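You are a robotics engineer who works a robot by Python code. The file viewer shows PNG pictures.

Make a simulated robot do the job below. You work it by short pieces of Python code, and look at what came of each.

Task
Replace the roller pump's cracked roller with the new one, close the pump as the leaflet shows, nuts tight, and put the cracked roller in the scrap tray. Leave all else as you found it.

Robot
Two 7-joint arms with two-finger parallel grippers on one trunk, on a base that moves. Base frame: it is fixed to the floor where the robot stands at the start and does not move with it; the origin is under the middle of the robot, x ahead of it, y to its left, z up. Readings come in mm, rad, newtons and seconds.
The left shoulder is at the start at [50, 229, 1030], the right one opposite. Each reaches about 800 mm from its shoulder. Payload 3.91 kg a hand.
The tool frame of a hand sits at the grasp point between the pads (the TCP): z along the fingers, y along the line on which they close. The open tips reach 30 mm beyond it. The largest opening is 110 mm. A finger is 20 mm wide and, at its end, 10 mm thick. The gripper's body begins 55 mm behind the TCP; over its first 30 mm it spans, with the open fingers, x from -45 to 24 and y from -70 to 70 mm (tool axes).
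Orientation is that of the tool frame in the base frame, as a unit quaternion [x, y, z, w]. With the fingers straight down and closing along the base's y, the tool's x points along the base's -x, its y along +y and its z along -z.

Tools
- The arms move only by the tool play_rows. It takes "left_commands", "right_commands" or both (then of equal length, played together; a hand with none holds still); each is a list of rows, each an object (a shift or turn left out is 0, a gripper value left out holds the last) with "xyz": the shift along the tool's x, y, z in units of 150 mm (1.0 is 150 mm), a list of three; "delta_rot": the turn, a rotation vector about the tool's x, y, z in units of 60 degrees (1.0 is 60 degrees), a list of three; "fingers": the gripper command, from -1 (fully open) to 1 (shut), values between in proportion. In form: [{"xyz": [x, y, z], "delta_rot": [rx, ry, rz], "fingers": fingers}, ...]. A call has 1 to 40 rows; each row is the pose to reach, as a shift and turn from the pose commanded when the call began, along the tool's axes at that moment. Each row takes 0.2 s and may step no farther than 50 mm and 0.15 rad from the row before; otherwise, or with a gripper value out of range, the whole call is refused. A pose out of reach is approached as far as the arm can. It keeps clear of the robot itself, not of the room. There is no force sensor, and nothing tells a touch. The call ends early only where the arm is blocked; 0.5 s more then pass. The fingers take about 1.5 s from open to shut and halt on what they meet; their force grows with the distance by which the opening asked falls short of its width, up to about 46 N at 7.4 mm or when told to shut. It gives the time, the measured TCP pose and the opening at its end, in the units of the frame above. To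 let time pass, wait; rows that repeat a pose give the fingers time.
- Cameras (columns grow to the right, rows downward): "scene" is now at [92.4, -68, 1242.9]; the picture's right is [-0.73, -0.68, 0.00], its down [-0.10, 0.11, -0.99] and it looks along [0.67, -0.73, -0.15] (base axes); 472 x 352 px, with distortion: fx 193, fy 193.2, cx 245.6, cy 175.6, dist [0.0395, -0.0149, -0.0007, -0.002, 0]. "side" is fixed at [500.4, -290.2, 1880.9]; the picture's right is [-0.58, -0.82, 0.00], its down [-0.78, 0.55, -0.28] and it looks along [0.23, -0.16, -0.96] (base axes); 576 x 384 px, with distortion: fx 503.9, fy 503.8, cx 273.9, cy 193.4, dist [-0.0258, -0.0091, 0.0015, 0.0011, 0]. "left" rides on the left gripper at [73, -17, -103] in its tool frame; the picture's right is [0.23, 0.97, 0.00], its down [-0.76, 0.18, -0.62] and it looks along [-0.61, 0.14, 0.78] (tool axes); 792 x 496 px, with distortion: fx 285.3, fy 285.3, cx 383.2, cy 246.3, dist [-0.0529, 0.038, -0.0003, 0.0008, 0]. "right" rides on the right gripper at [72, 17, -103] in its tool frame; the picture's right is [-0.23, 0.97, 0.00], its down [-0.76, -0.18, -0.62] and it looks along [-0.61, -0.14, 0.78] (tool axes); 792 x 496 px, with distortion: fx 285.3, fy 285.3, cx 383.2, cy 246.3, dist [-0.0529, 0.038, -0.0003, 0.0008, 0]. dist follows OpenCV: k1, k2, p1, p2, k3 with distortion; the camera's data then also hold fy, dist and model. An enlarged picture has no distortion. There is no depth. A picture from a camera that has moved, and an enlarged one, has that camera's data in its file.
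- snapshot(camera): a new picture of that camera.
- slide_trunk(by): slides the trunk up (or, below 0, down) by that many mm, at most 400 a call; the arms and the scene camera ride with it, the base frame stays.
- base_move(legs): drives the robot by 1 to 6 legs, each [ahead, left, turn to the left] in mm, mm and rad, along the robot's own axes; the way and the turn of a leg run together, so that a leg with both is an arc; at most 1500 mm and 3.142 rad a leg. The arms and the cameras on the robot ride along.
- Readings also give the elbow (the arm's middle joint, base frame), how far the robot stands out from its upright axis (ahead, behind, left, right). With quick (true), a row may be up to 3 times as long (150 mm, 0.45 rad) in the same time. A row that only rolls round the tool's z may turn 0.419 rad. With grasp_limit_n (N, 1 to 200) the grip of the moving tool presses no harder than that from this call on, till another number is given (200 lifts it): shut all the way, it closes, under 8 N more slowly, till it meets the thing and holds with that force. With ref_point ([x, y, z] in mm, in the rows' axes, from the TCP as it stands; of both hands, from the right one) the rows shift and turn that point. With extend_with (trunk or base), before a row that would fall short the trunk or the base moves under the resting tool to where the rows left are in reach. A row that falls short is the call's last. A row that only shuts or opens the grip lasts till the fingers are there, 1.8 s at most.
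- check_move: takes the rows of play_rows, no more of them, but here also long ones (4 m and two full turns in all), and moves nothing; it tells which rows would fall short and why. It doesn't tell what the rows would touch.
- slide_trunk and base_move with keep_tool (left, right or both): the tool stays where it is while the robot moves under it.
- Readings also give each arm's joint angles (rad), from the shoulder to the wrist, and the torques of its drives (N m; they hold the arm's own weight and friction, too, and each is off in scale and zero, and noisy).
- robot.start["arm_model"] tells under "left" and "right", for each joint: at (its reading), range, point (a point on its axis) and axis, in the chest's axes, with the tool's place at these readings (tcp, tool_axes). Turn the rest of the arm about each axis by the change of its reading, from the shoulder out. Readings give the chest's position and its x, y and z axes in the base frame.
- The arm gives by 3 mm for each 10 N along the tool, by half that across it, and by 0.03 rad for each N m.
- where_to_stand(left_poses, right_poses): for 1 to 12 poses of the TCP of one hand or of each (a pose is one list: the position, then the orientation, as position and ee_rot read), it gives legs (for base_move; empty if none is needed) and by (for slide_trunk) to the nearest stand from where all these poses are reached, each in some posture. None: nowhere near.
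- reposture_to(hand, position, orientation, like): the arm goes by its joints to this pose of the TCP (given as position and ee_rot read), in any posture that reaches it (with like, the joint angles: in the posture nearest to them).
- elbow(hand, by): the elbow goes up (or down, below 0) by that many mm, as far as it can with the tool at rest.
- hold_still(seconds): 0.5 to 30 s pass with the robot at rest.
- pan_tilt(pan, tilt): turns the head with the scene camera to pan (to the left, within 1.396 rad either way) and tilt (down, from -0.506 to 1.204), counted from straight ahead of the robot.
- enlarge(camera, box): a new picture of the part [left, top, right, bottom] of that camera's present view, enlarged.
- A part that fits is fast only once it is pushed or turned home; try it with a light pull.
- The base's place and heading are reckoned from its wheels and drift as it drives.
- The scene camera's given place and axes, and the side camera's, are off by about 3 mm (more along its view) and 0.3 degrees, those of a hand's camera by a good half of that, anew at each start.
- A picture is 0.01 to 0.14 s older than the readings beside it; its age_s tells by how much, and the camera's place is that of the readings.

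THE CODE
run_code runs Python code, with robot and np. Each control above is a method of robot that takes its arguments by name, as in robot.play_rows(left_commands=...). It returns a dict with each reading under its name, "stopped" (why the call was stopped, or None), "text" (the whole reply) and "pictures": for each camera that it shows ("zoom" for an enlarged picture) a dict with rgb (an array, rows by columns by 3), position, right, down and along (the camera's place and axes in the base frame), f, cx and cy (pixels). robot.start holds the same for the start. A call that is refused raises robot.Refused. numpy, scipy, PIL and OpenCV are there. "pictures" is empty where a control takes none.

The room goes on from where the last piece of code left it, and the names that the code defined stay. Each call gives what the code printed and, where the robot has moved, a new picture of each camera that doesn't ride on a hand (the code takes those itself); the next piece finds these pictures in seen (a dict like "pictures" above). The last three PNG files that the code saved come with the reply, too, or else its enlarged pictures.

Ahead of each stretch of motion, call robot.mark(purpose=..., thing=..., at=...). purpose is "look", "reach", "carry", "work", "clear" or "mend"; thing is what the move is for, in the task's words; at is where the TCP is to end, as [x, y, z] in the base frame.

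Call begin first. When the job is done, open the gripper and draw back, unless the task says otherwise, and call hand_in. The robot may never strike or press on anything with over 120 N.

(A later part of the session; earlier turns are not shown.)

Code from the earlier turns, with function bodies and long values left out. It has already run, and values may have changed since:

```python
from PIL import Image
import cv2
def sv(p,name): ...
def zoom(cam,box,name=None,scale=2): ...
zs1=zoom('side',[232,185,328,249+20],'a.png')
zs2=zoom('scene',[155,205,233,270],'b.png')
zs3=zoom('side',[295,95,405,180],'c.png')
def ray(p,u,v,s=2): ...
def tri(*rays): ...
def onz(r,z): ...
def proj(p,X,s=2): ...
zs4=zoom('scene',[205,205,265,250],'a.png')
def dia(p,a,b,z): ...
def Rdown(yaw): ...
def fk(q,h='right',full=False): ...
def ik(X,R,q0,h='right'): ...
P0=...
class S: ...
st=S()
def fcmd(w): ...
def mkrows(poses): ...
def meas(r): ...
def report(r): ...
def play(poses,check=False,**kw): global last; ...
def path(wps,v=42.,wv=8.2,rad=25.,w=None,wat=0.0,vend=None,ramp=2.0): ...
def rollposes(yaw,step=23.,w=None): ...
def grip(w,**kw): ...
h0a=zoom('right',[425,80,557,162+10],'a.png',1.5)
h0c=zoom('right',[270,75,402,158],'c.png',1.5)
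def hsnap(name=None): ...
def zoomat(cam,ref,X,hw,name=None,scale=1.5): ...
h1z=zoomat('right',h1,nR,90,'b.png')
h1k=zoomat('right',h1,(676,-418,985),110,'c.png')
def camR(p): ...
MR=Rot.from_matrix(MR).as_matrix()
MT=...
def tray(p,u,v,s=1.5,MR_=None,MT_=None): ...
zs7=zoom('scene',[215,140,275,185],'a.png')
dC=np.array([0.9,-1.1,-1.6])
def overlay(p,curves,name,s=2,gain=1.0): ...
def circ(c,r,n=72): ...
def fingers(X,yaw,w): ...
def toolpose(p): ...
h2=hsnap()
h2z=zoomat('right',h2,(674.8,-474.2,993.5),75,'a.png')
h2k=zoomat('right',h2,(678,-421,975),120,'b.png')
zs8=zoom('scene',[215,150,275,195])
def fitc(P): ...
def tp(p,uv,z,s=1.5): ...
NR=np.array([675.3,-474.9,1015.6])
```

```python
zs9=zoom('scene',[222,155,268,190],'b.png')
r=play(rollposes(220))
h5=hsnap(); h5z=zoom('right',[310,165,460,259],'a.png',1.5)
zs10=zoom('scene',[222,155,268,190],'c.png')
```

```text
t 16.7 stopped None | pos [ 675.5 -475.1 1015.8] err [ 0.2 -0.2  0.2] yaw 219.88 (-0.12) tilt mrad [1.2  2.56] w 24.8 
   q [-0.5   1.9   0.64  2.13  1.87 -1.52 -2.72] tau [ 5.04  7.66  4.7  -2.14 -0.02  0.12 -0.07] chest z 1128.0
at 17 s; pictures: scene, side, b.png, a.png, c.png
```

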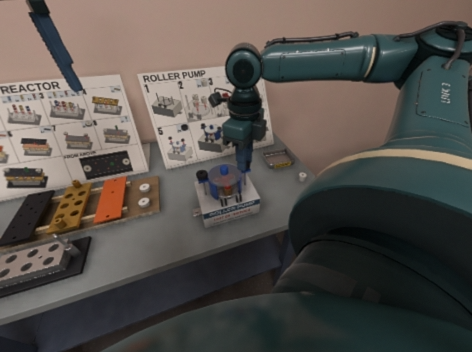

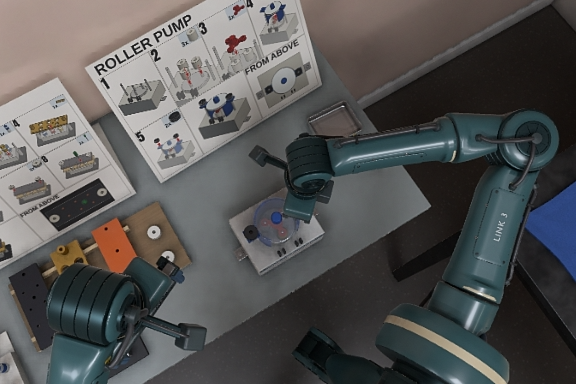

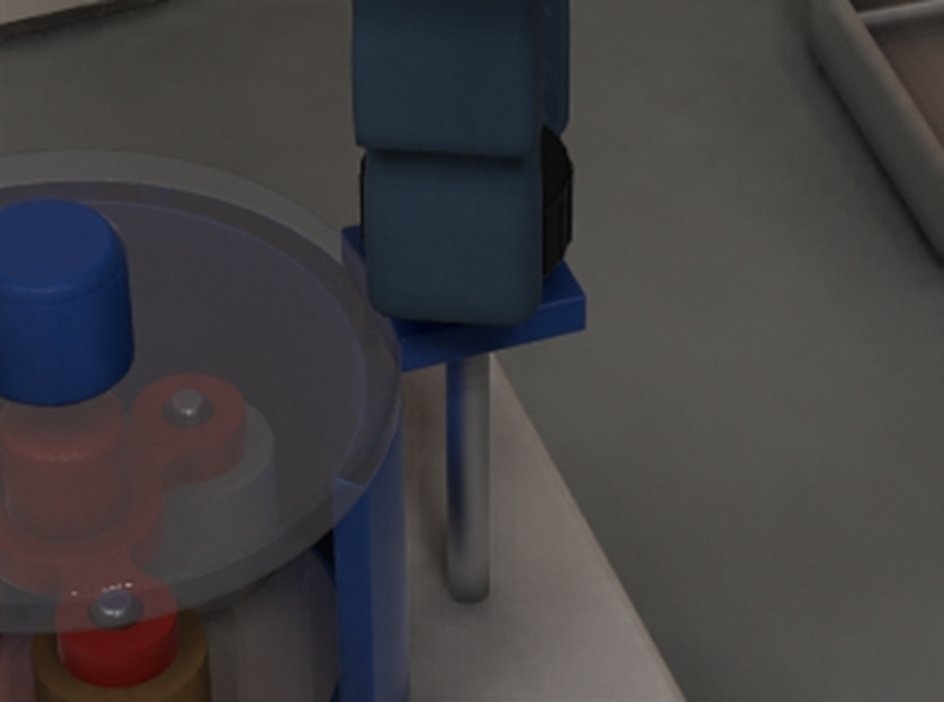

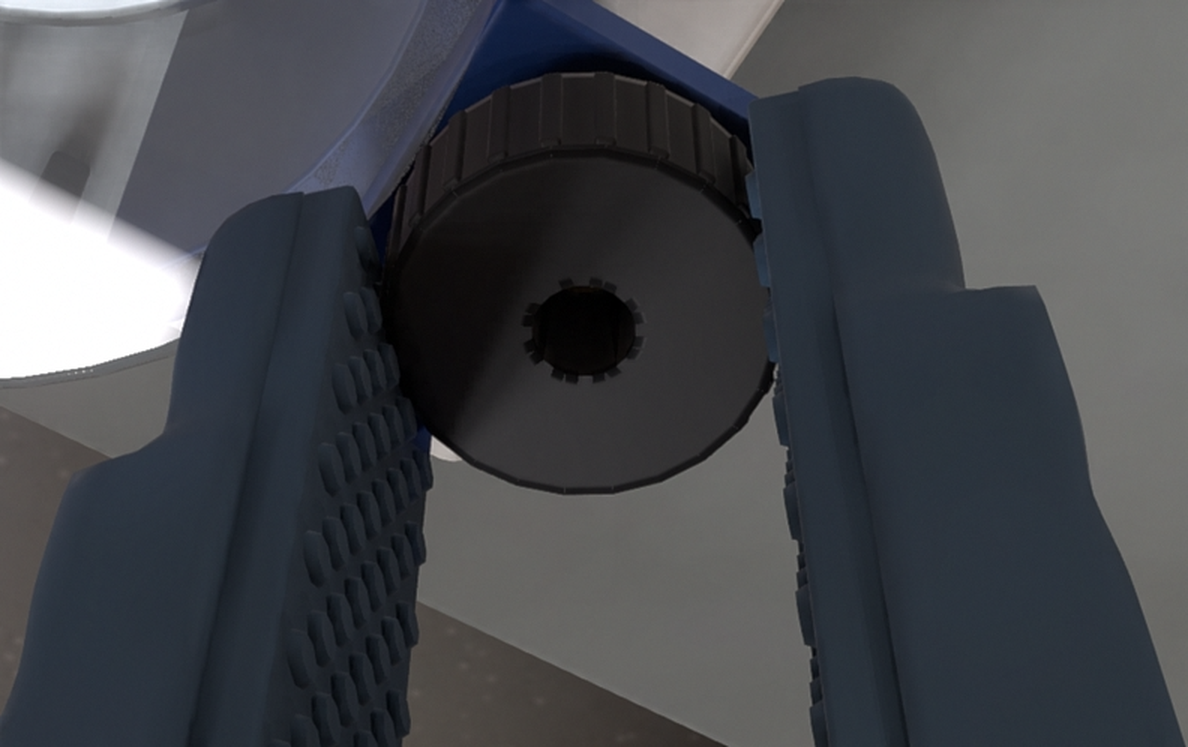

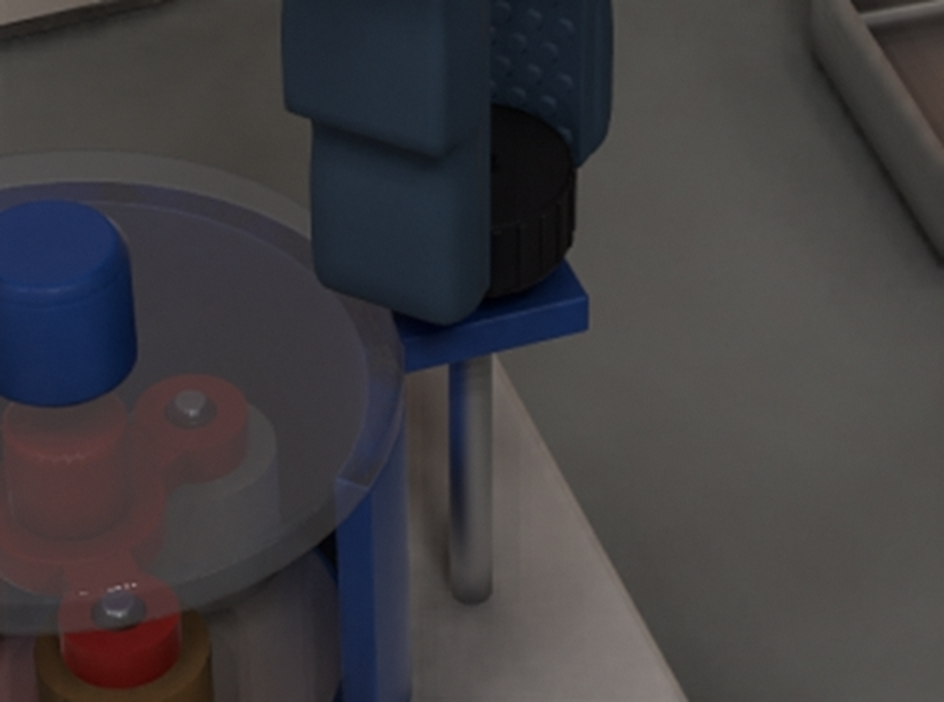

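```python
def warp_to(src,dst):
    # same camera place: map src zoom into dst zoom's pixel grid
    k=dst['f']/src['f']; M=np.array([[k,0,dst['cx']-k*src['cx']],[0,k,dst['cy']-k*src['cy']]])
    return cv2.warpAffine(src['rgb'],M,dst['rgb'].shape[1::-1],flags=cv2.INTER_CUBIC)
def gam(a,g=2.0): return np.clip(255*(a/255.)**(1/g),0,255).astype(np.uint8)
A=warp_to(zs7,zs10); B=zs10['rgb']
crop=lambda a: cv2.resize(gam(a[30:200,190:310]),None,fx=5,fy=5,interpolation=cv2.INTER_CUBIC)
im=np.hstack([crop(A),crop(B)])
for y in range(0,im.shape[0],50): im[y,::6]=(255,255,0)
Image.fromarray(im).save('a.png'); print(zs10['f'],np.linalg.norm(zs10['position']-NR+[0,0,21]))
Image.fromarray(cv2.resize(gam(h5z['rgb'][150:290,310:470],3),None,fx=5,fy=5,interpolation=cv2.INTER_CUBIC)).save('b.png')
```

```text
1936.2 480.395639030997
at 17 s; pictures: a.png, b.png
```

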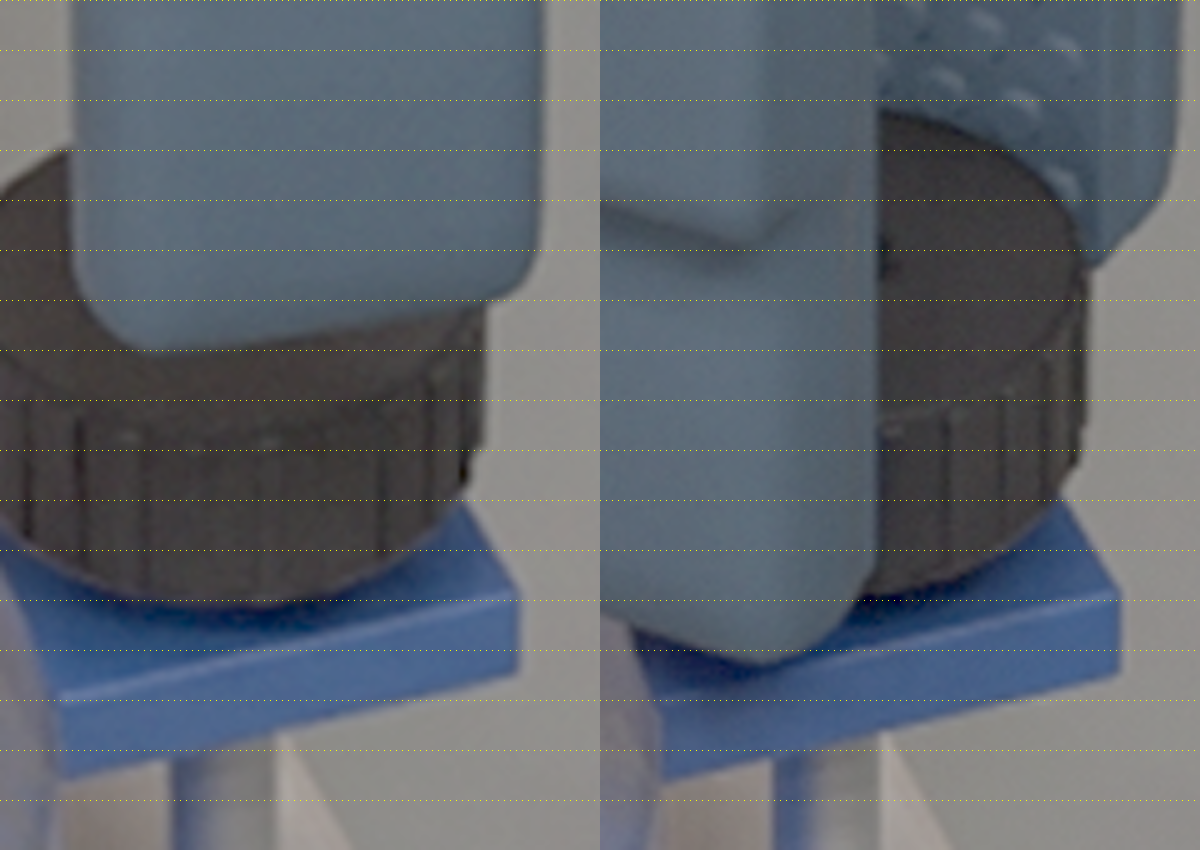

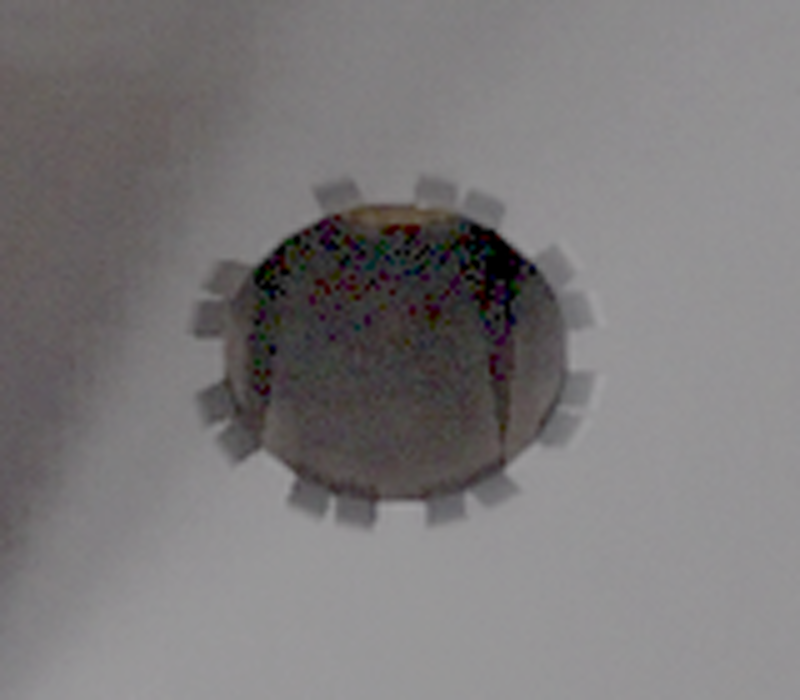

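```python
Y0,Y1=-109.,225.
def stroke_off(C,z,lift=3.0,first=False):
    G=np.array([C[0],C[1],z]); ps=[]
    if not first:
        ps.append((st.X.copy(),st.yaw,33))
        n=int(np.ceil(abs(st.yaw-Y0)/23.9)); X0=st.X.copy()
        ps+=[(X0+(G-X0)*k/n,st.yaw+(Y0-st.yaw)*k/n,None) for k in range(1,n+1)]
    ps.append((G,Y0,0))
    ps+=[(G+[0,0,lift*k/14],Y0+(Y1-Y0)*k/14,None) for k in range(1,15)]
    return ps
try:
    r=play(stroke_off(NR,1016.4))
    turnsR=320+334
    h6z=zoom('right',[310,165,460,259],'a.png',1.5); zs11=zoom('scene',[222,155,268,190],'c.png')
except robot.Refused as e: print('refused',e)
```

```text
t 24.0 stopped None | pos [ 675.7 -474.8 1016.2] err [ 0.4  0.1 -3.2] yaw 224.92 (-0.08) tilt mrad [-0.76  1.85] w 24.7 
   q [-0.51  1.9   0.65  2.13  1.87 -1.51 -2.81] tau [ 8.27  7.72  7.14 -3.15 -0.16  0.11 -0.03] chest z 1126.3
at 24 s; pictures: scene, side, a.png, c.png
```

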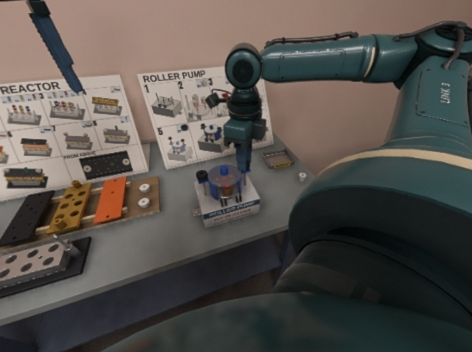

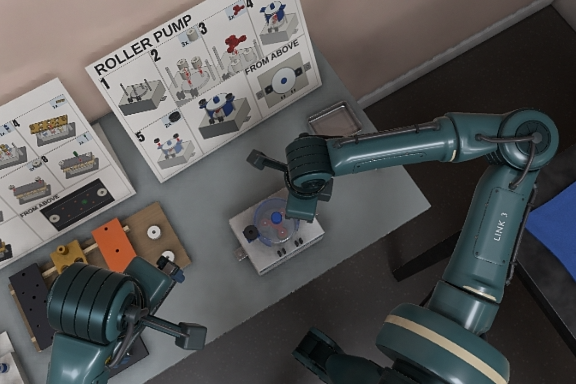

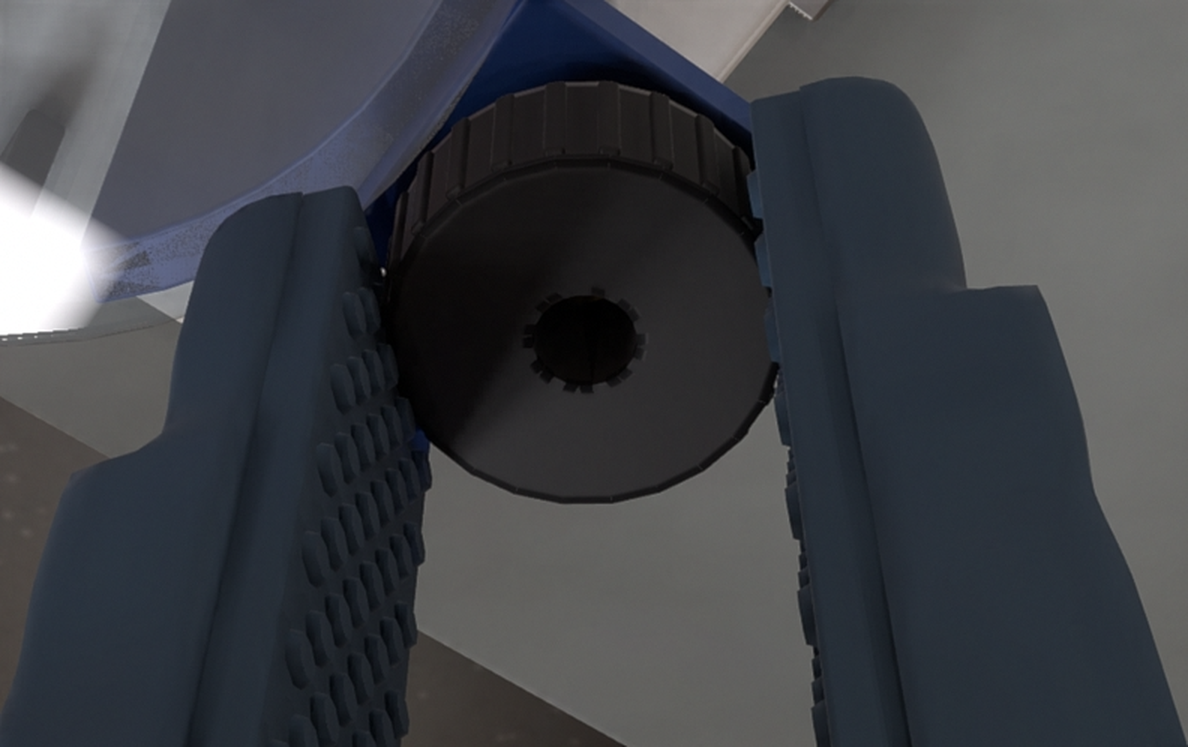

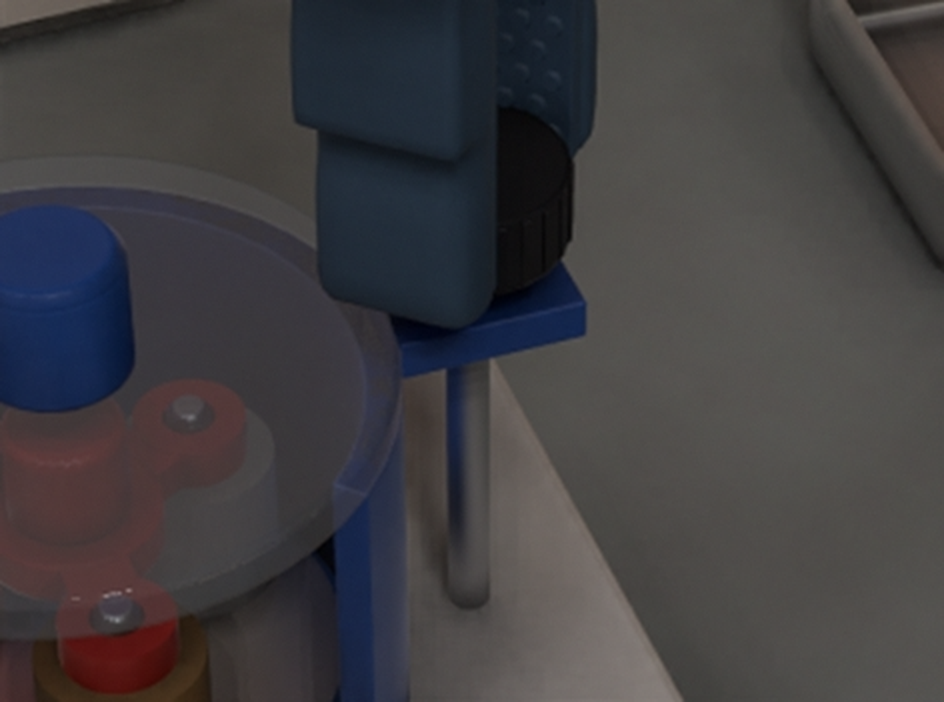

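```python
r=play(stroke_off(NR,1017.3)); turnsR+=334
h7z=zoom('right',[310,165,460,259],'a.png',1.5); zs12=zoom('scene',[222,155,268,190],'c.png')
```

```text
t 31.3 stopped None | pos [ 676.1 -475.  1018.7] err [ 0.8 -0.1 -1.6] yaw 225.28 (0.28) tilt mrad [ 0.77 -1.85] w 24.2 
   q [-0.52  1.89  0.66  2.13  1.87 -1.52 -2.81] tau [ 7.31  7.58  6.37 -2.96 -0.22 -0.6  -0.05] chest z 1129.7
at 31 s; pictures: scene, side, a.png, c.png
```

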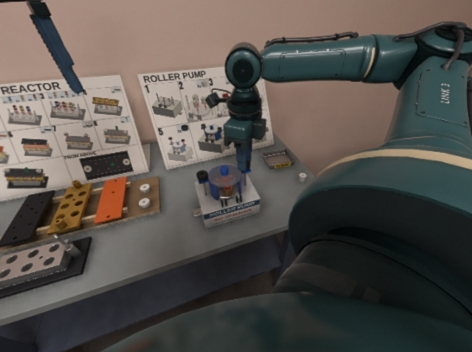

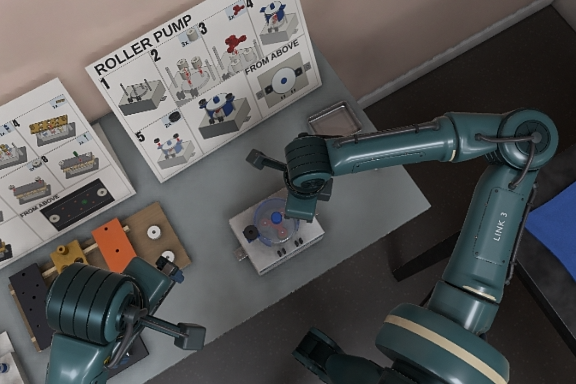

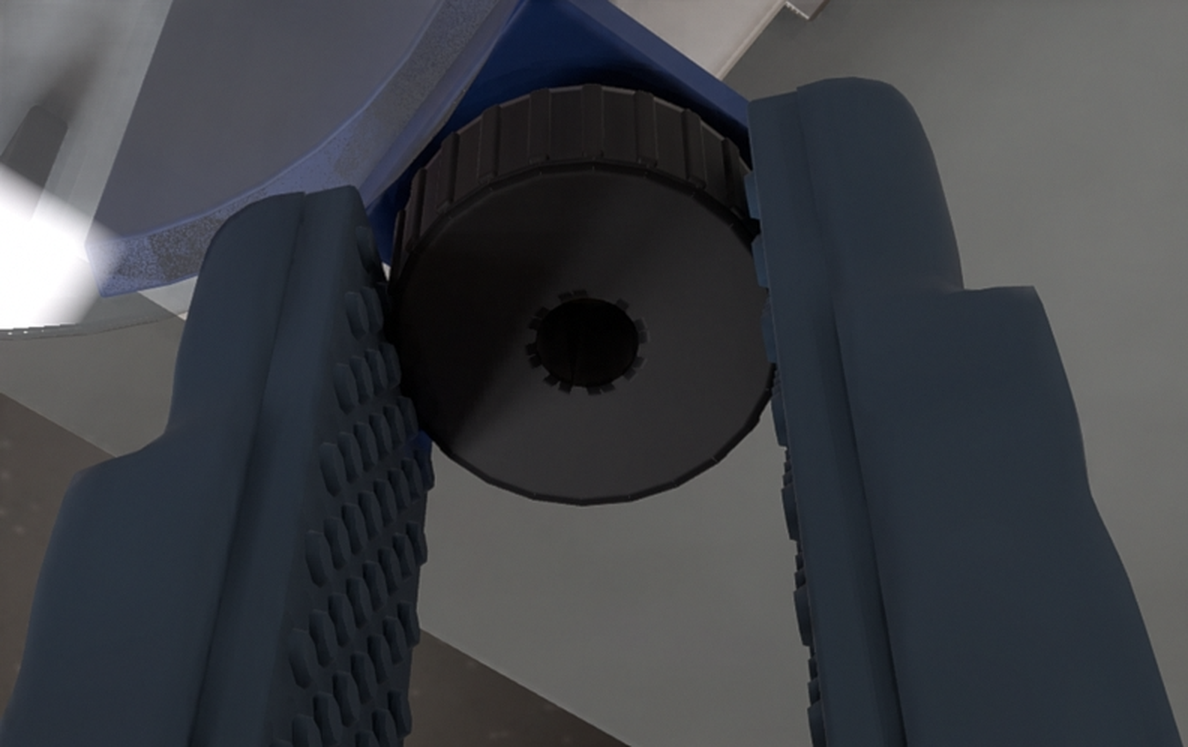

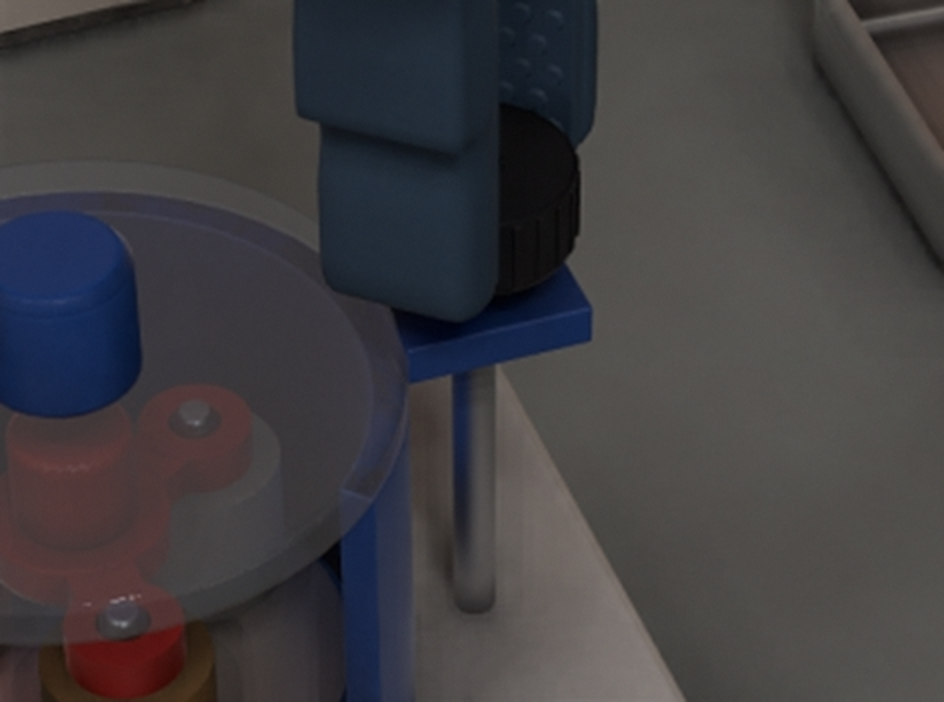

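```python
r=play(stroke_off(NR,1018.4,lift=3.5)); turnsR+=334
h8z=zoom('right',[310,165,460,259],'a.png',1.5); zs13=zoom('scene',[222,155,268,190],'c.png')
```

```text
t 38.6 stopped None | pos [ 676.3 -474.5 1019.6] err [ 1.   0.4 -2.3] yaw 224.77 (-0.23) tilt mrad [-2.94 -3.37] w 23.8 
   q [-0.52  1.89  0.67  2.13  1.88 -1.53 -2.81] tau [ 8.02  8.4   7.71 -3.93 -0.11 -0.09 -0.08] chest z 1128.9
at 39 s; pictures: scene, side, a.png, c.png
```

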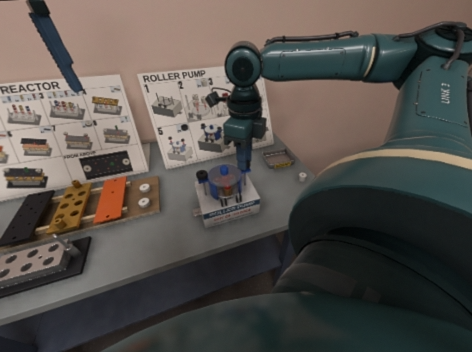

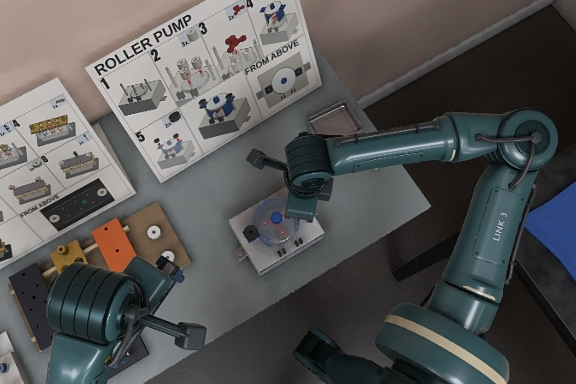

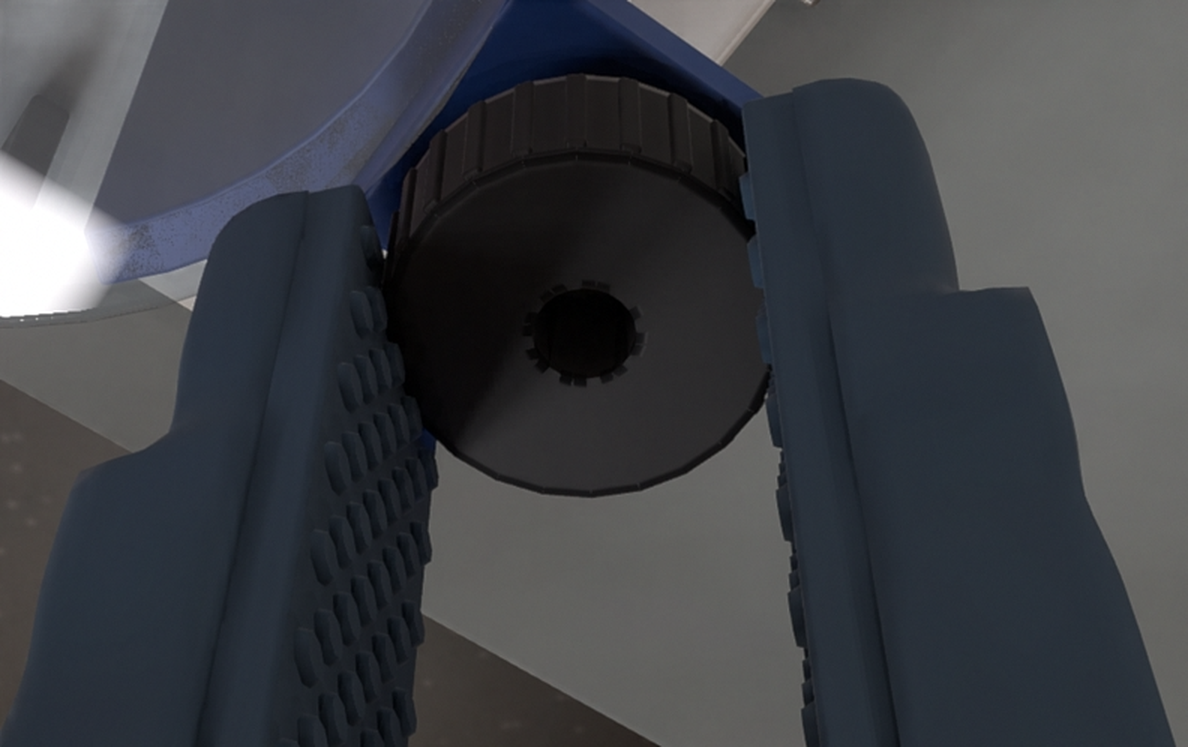

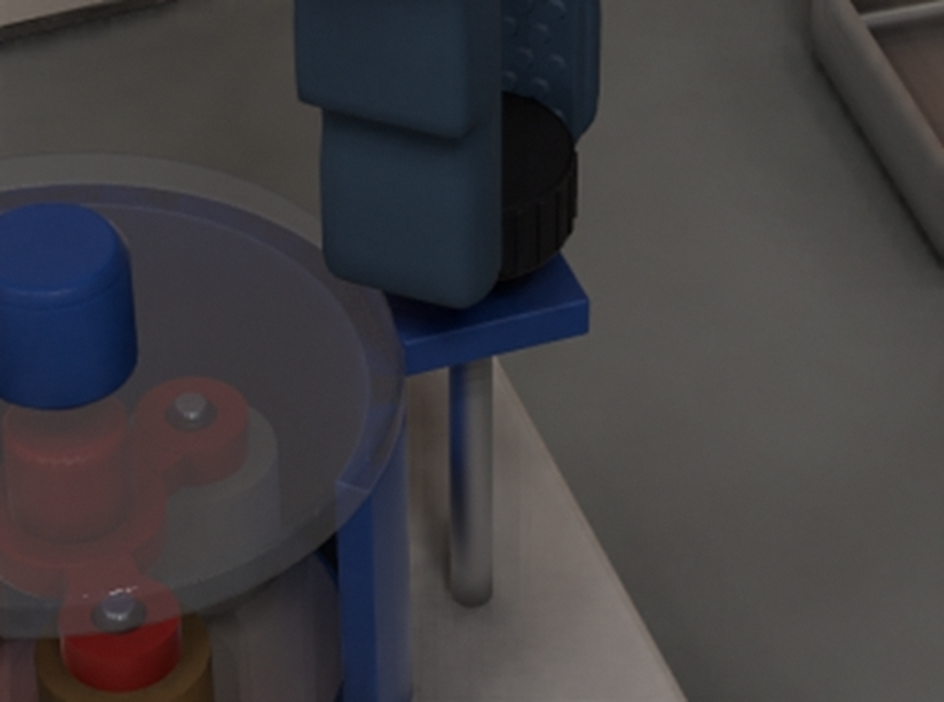

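```python
r=play(stroke_off(NR,1019.3,lift=3.5)); turnsR+=334
h9z=zoom('right',[310,165,460,259],'a.png',1.5); zs14=zoom('scene',[222,155,268,190],'c.png')
```

```text
t 45.8 stopped None | pos [ 674.8 -476.7 1022.4] err [-0.5 -1.8 -0.4] yaw 224.92 (-0.08) tilt mrad [0. 0.] w 24.4 
   q [-0.51  1.9   0.67  2.13  1.88 -1.54 -2.81] tau [ 5.46  7.13  5.15 -2.2   0.02  0.12  0.02] chest z 1126.8
at 46 s; pictures: scene, side, a.png, c.png
```

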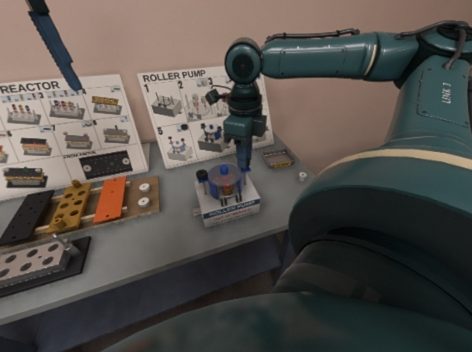

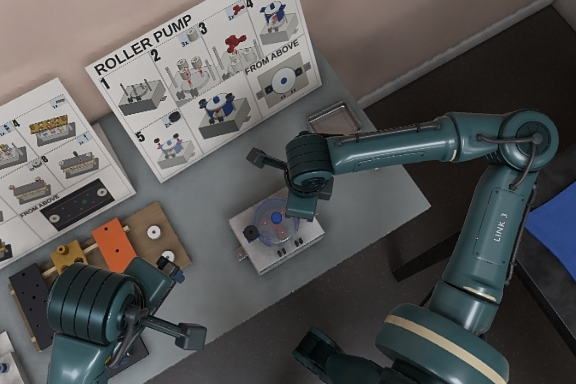

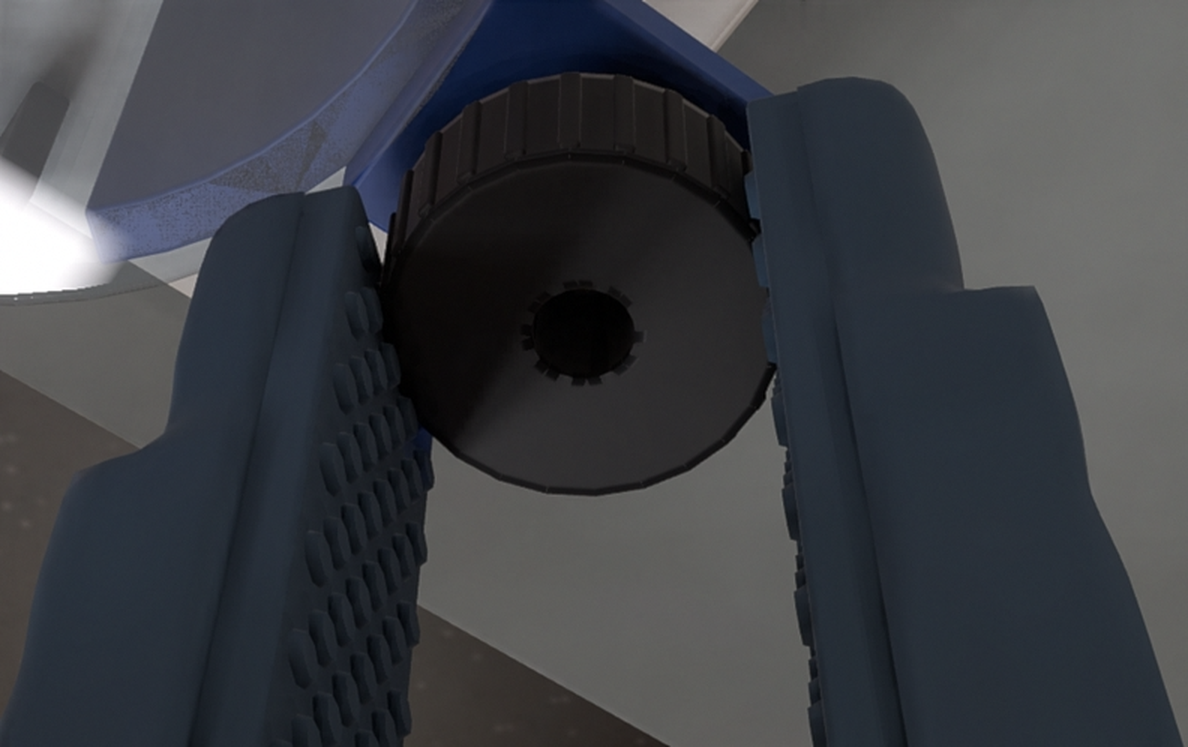

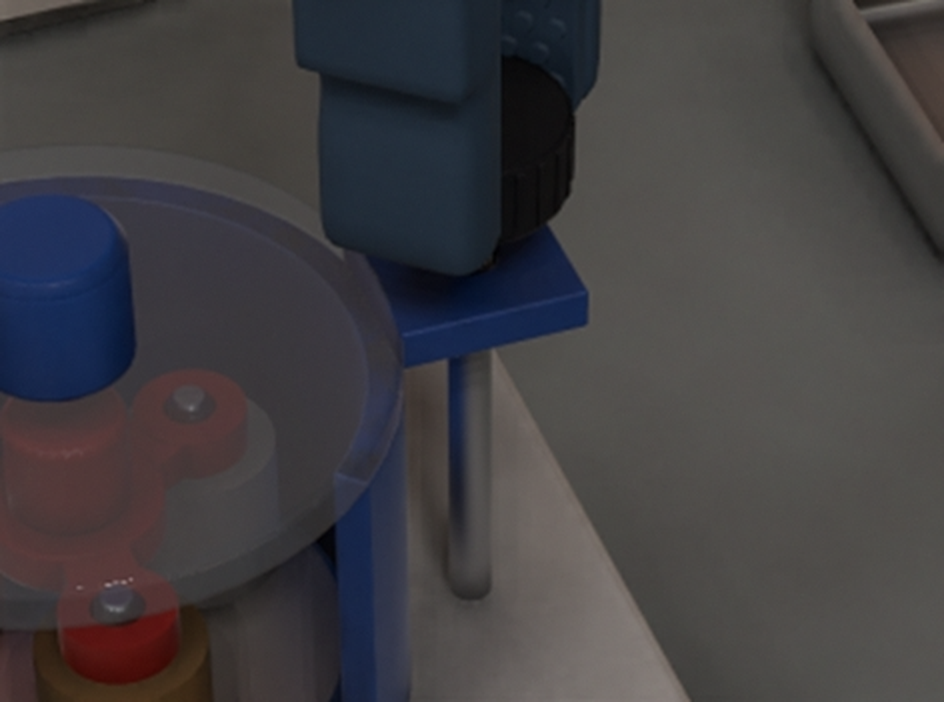

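```python
TR=np.array([700.,-566.,898.3])
robot.mark(purpose='carry',thing='right nut',at=TR.tolist())
ps=path([(NR[0],NR[1],1042,212,14),(700,-566,1030,150),(700,-566,912,97),(700,-566,TR[2],92,7)],rad=30)
print(len(ps)); r=play(ps)
h10=hsnap('b.png'); h10z=zoom('right',[310,165,460,259],'a.png',1.5)
zoomat('scene',robot.snapshot(camera='scene')['pictures']['scene'],(690,-530,930),45,'c.png',2);
```

```text
20
t 50.1 stopped None | pos [ 701.4 -567.2  897.5] err [ 1.4 -1.2 -0.8] yaw 91.78 (-0.22) tilt mrad [-7.05 -1.52] w 24.4 
   q [-0.47  1.55  0.35  2.03  1.5  -1.47 -0.77] tau [ 5.13  9.7   5.97 -0.1   0.19 -0.11  0.03] chest z 1128.9
at 50 s; pictures: scene, side, b.png, a.png, c.png
```

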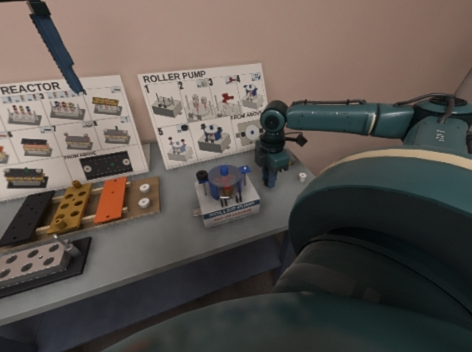

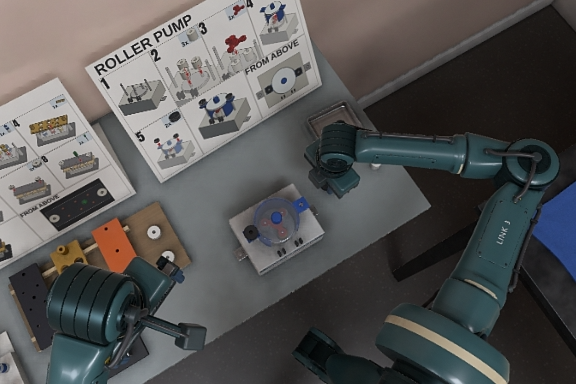

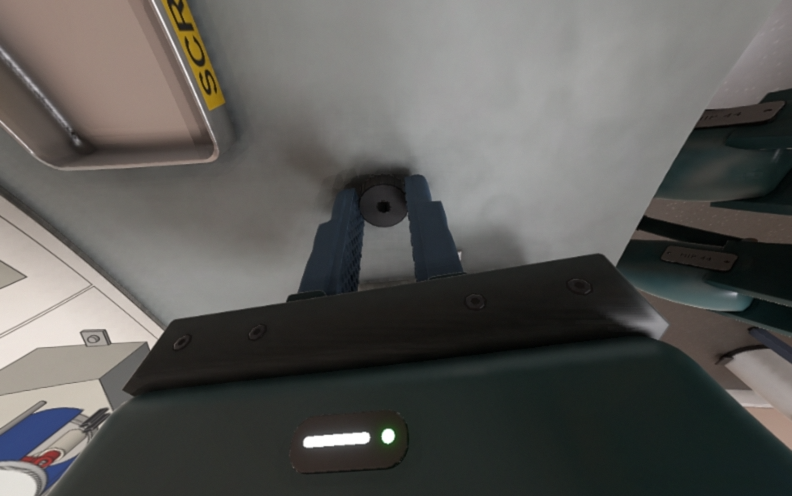

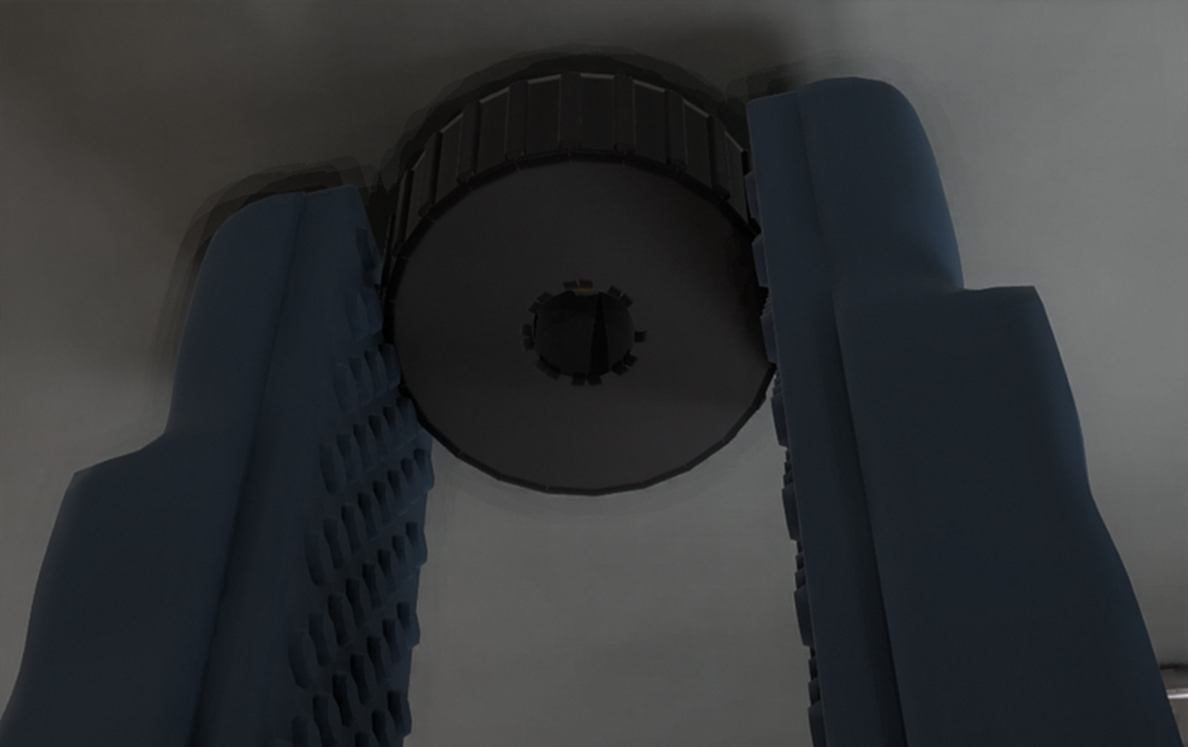

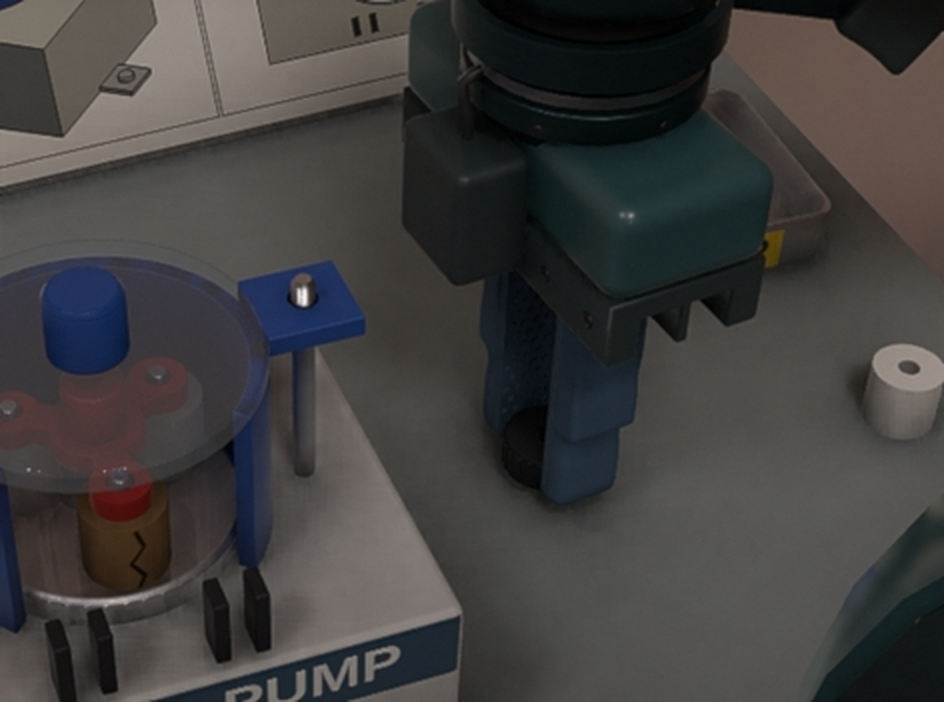

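```python
h10t=zoom('right',[130,40,290,140],'a.png',1.5)
def cray(p,u,v,s=1.5):
    o,d=ray(p,u,v,s); R=camR(p)@MR.T; return o+R@dC,d
print(proj(h10t,(761,-623,881.5),1.5),proj(h10t,(761,-623,866.3),1.5))
zs15=zoom('scene',[222,155,268,190],'b.png')
```

```text
[602.54 586.7 ] [722.66 520.32]
at 50 s; pictures: a.png, b.png
```

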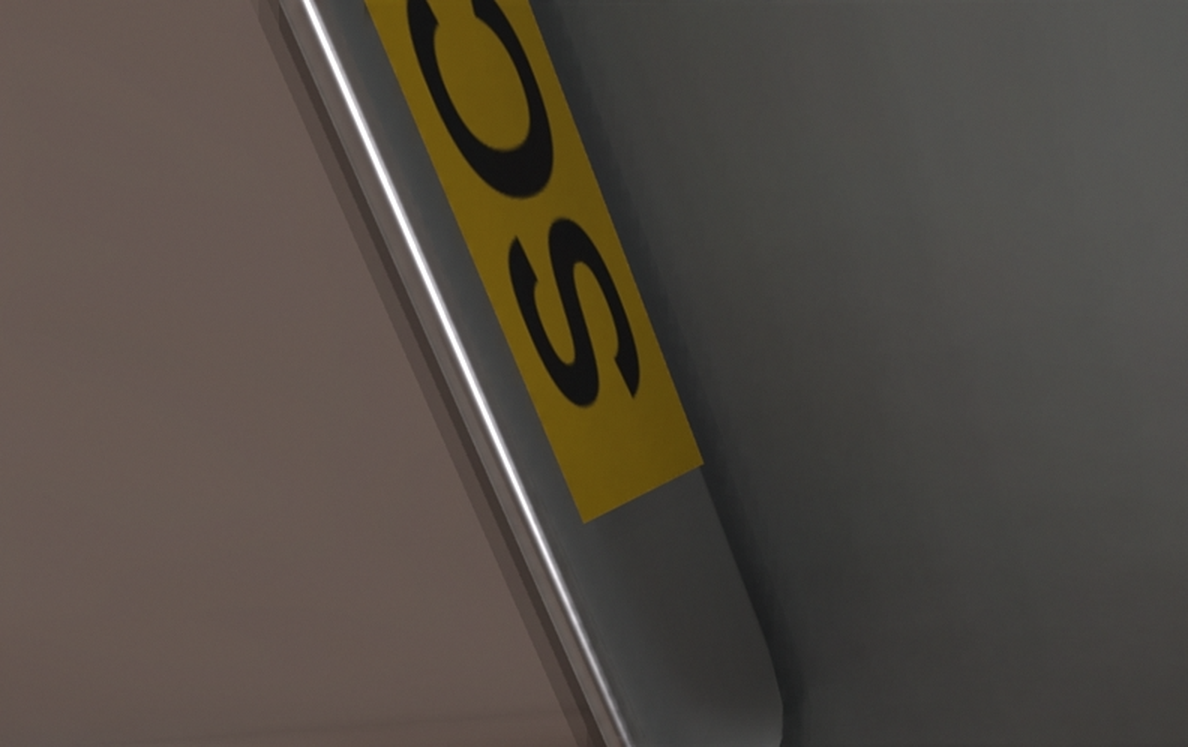

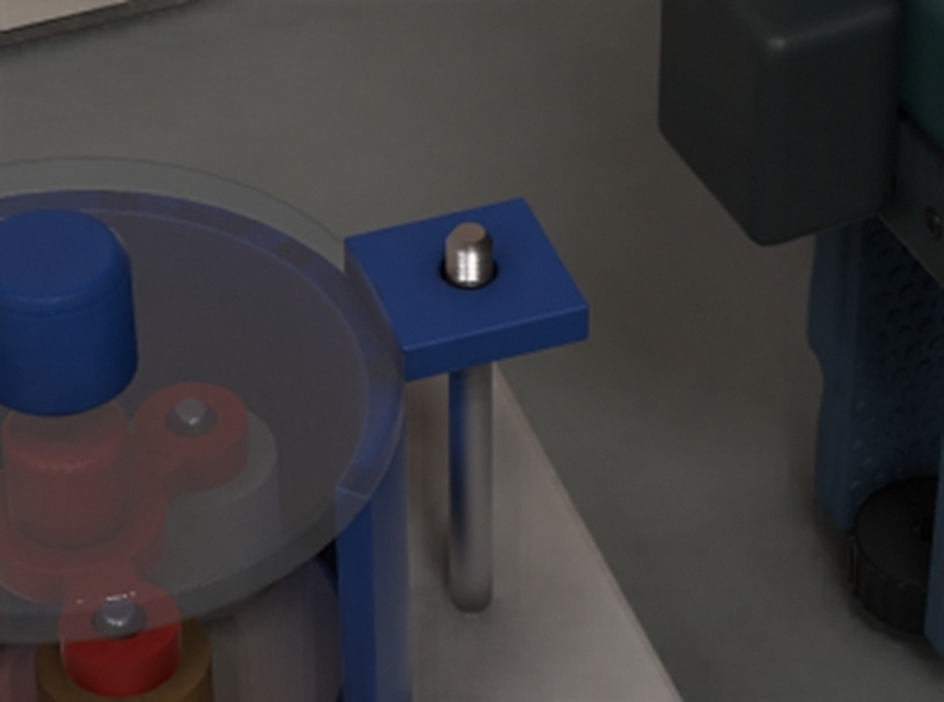

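```python
print('TL',tri(cray(h10t,584,523),cray(h0c,716,719)),'BL',tri(cray(h10t,704,463),cray(h0c,720,691)))
print('TL side',tri(cray(h10t,584,523),ray(zs3,409,459)))
print('nutR',tri(cray(h1z,644,372),cray(h0a,380,490)),'pinF',tri(cray(h1k,486,423),cray(h0a,681,362)))
print('tool from cam',toolpose(h10t)[0])
# pump heights from first two fixed views
for k,(a,b) in {'cFL_top':((222,326),(319,499)),'cFL_bot':((226,338),(328,680))}.items(): pass
o,d=ray(zs2,328,680); o2,d2=ray(zs2,319,499); Xc=onz((o2,d2),924.5); t=np.linalg.norm((Xc-o)[:2])/np.linalg.norm(d[:2]); print(Xc,o+t*d)
o,d=ray(zs4,582,410); c=np.array([675.86,-674.59]); t=(np.linalg.norm(c-o[:2])-11)/np.linalg.norm(d[:2]); print('roller bottom',o+t*d)
```

```text
TL (array([ 756.76, -626.83,  889.22]), [1.09, 1.09]) BL (array([ 755.91, -627.14,  876.84]), [0.99, 0.99])
TL side (array([ 761.87, -625.08,  878.06]), [2.55, 2.55])
nutR (array([ 674.16, -475.05,  991.73]), [0.2, 0.2]) pinF (array([ 656.09, -418.91,  954.32]), [0.28, 0.28])
tool from cam [ 702.53 -566.43  899.21]
[ 622.47 -341.42  924.5 ] [ 622.54 -341.29  868.27]
roller bottom [ 668.89 -666.04  866.57]
at 50 s; pictures: none, as the robot has not moved
```

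```python
a=onz(cray(h0a,380,490),993); b=onz(cray(h0a,988,640),993); print(b-a, P0['nutL']-P0['nutR'])
robot.mark(purpose='clear',thing='right nut',at=[700,-566,930])
r=grip(36)
h11z=zoom('right',[310,165,460,259],'a.png',1.5)
NL=NR+np.r_[(b-a)[:2]*0.5+(P0['nutL']-P0['nutR'])[:2]*0.5,0]; print(NL)
ps=path([(700,-566,1062,30),(NL[0],NL[1],1062,-62),(NL[0],NL[1],1032,-80,20)],rad=45)
play(ps,check=True)
```

```text
[  8.41 108.11   0.  ] [  7.51 106.49   0.  ]
t 50.7 stopped None | pos [ 701.2 -567.1  897.8] err [ 1.2 -1.1 -0.5] yaw 91.94 (-0.06) tilt mrad [-5.66 -0.1 ] w 36.2 
   q [-0.47  1.55  0.35  2.03  1.5  -1.47 -0.77] tau [ 4.91  9.15  5.89 -0.32  0.11 -0.05 -0.01] chest z 1128.9
[ 683.26 -367.6  1015.6 ]
23 rows: every row is in reach
at 51 s; pictures: scene, side, a.png
```

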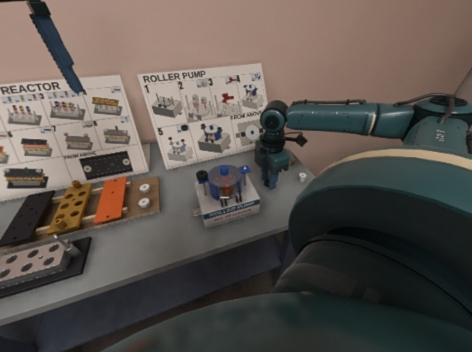

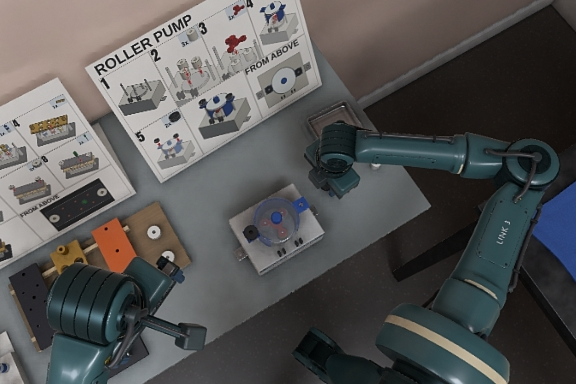

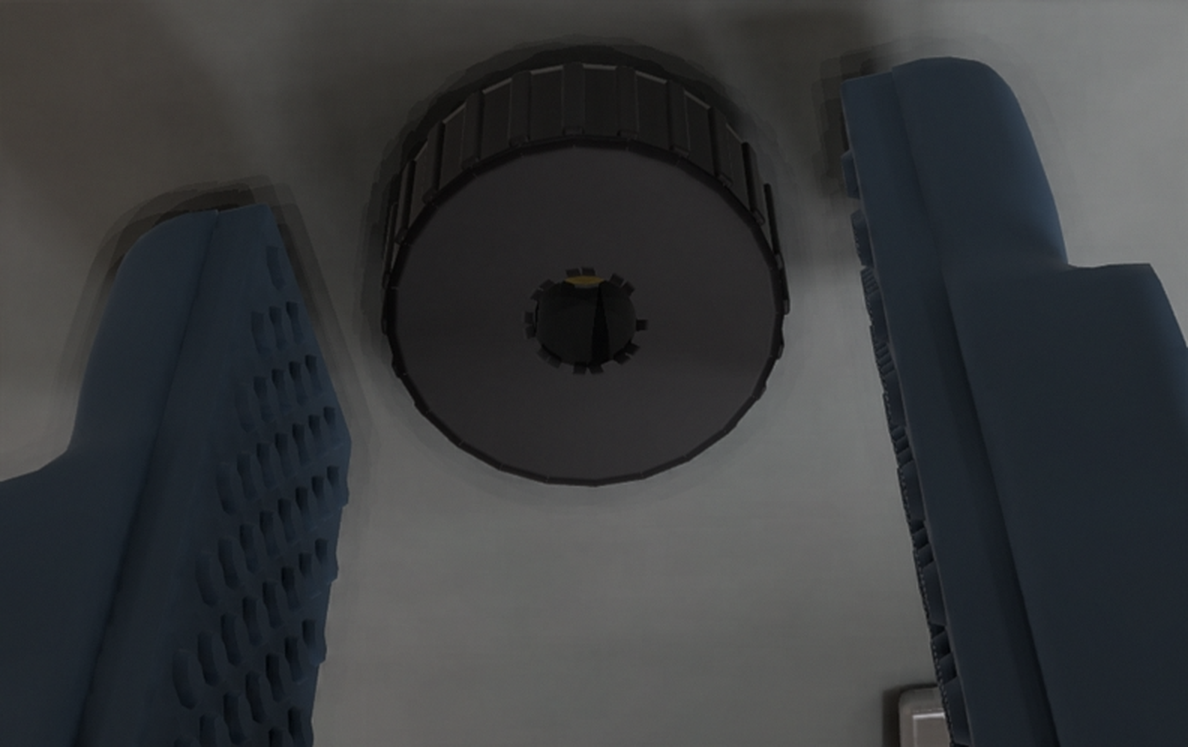

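```python
robot.mark(purpose='reach',thing='left nut',at=NL.tolist())
ps=path([(700,-566,925,86,25),(698,-556,1048,25),(NL[0],NL[1],1048,-68),(NL[0],NL[1],1030,-80,16)],rad=45)
r=play(ps)
h12=hsnap('b.png'); h12z=zoom('right',[310,150,460,244],'a.png',1.5)
zoomat('scene',robot.snapshot(camera='scene')['pictures']['scene'],(700,-566,870),20,'c.png',2);
print(toolpose(h12z)[0])
```

```text
t 55.9 stopped None | pos [ 683.9 -367.9 1028.2] err [ 0.64 -0.3  -1.8 ] yaw -79.86 (0.14) tilt mrad [ 1.78 -4.1 ] w 36.2 
   q [-0.57  2.41  0.61  2.    2.17 -1.19  2.58] tau [ 8.4   3.73  4.62 -4.14  0.06  0.06 -0.03] chest z 1127.8
[ 682.77 -367.79 1030.73]
at 56 s; pictures: scene, side, b.png, a.png, c.png
```

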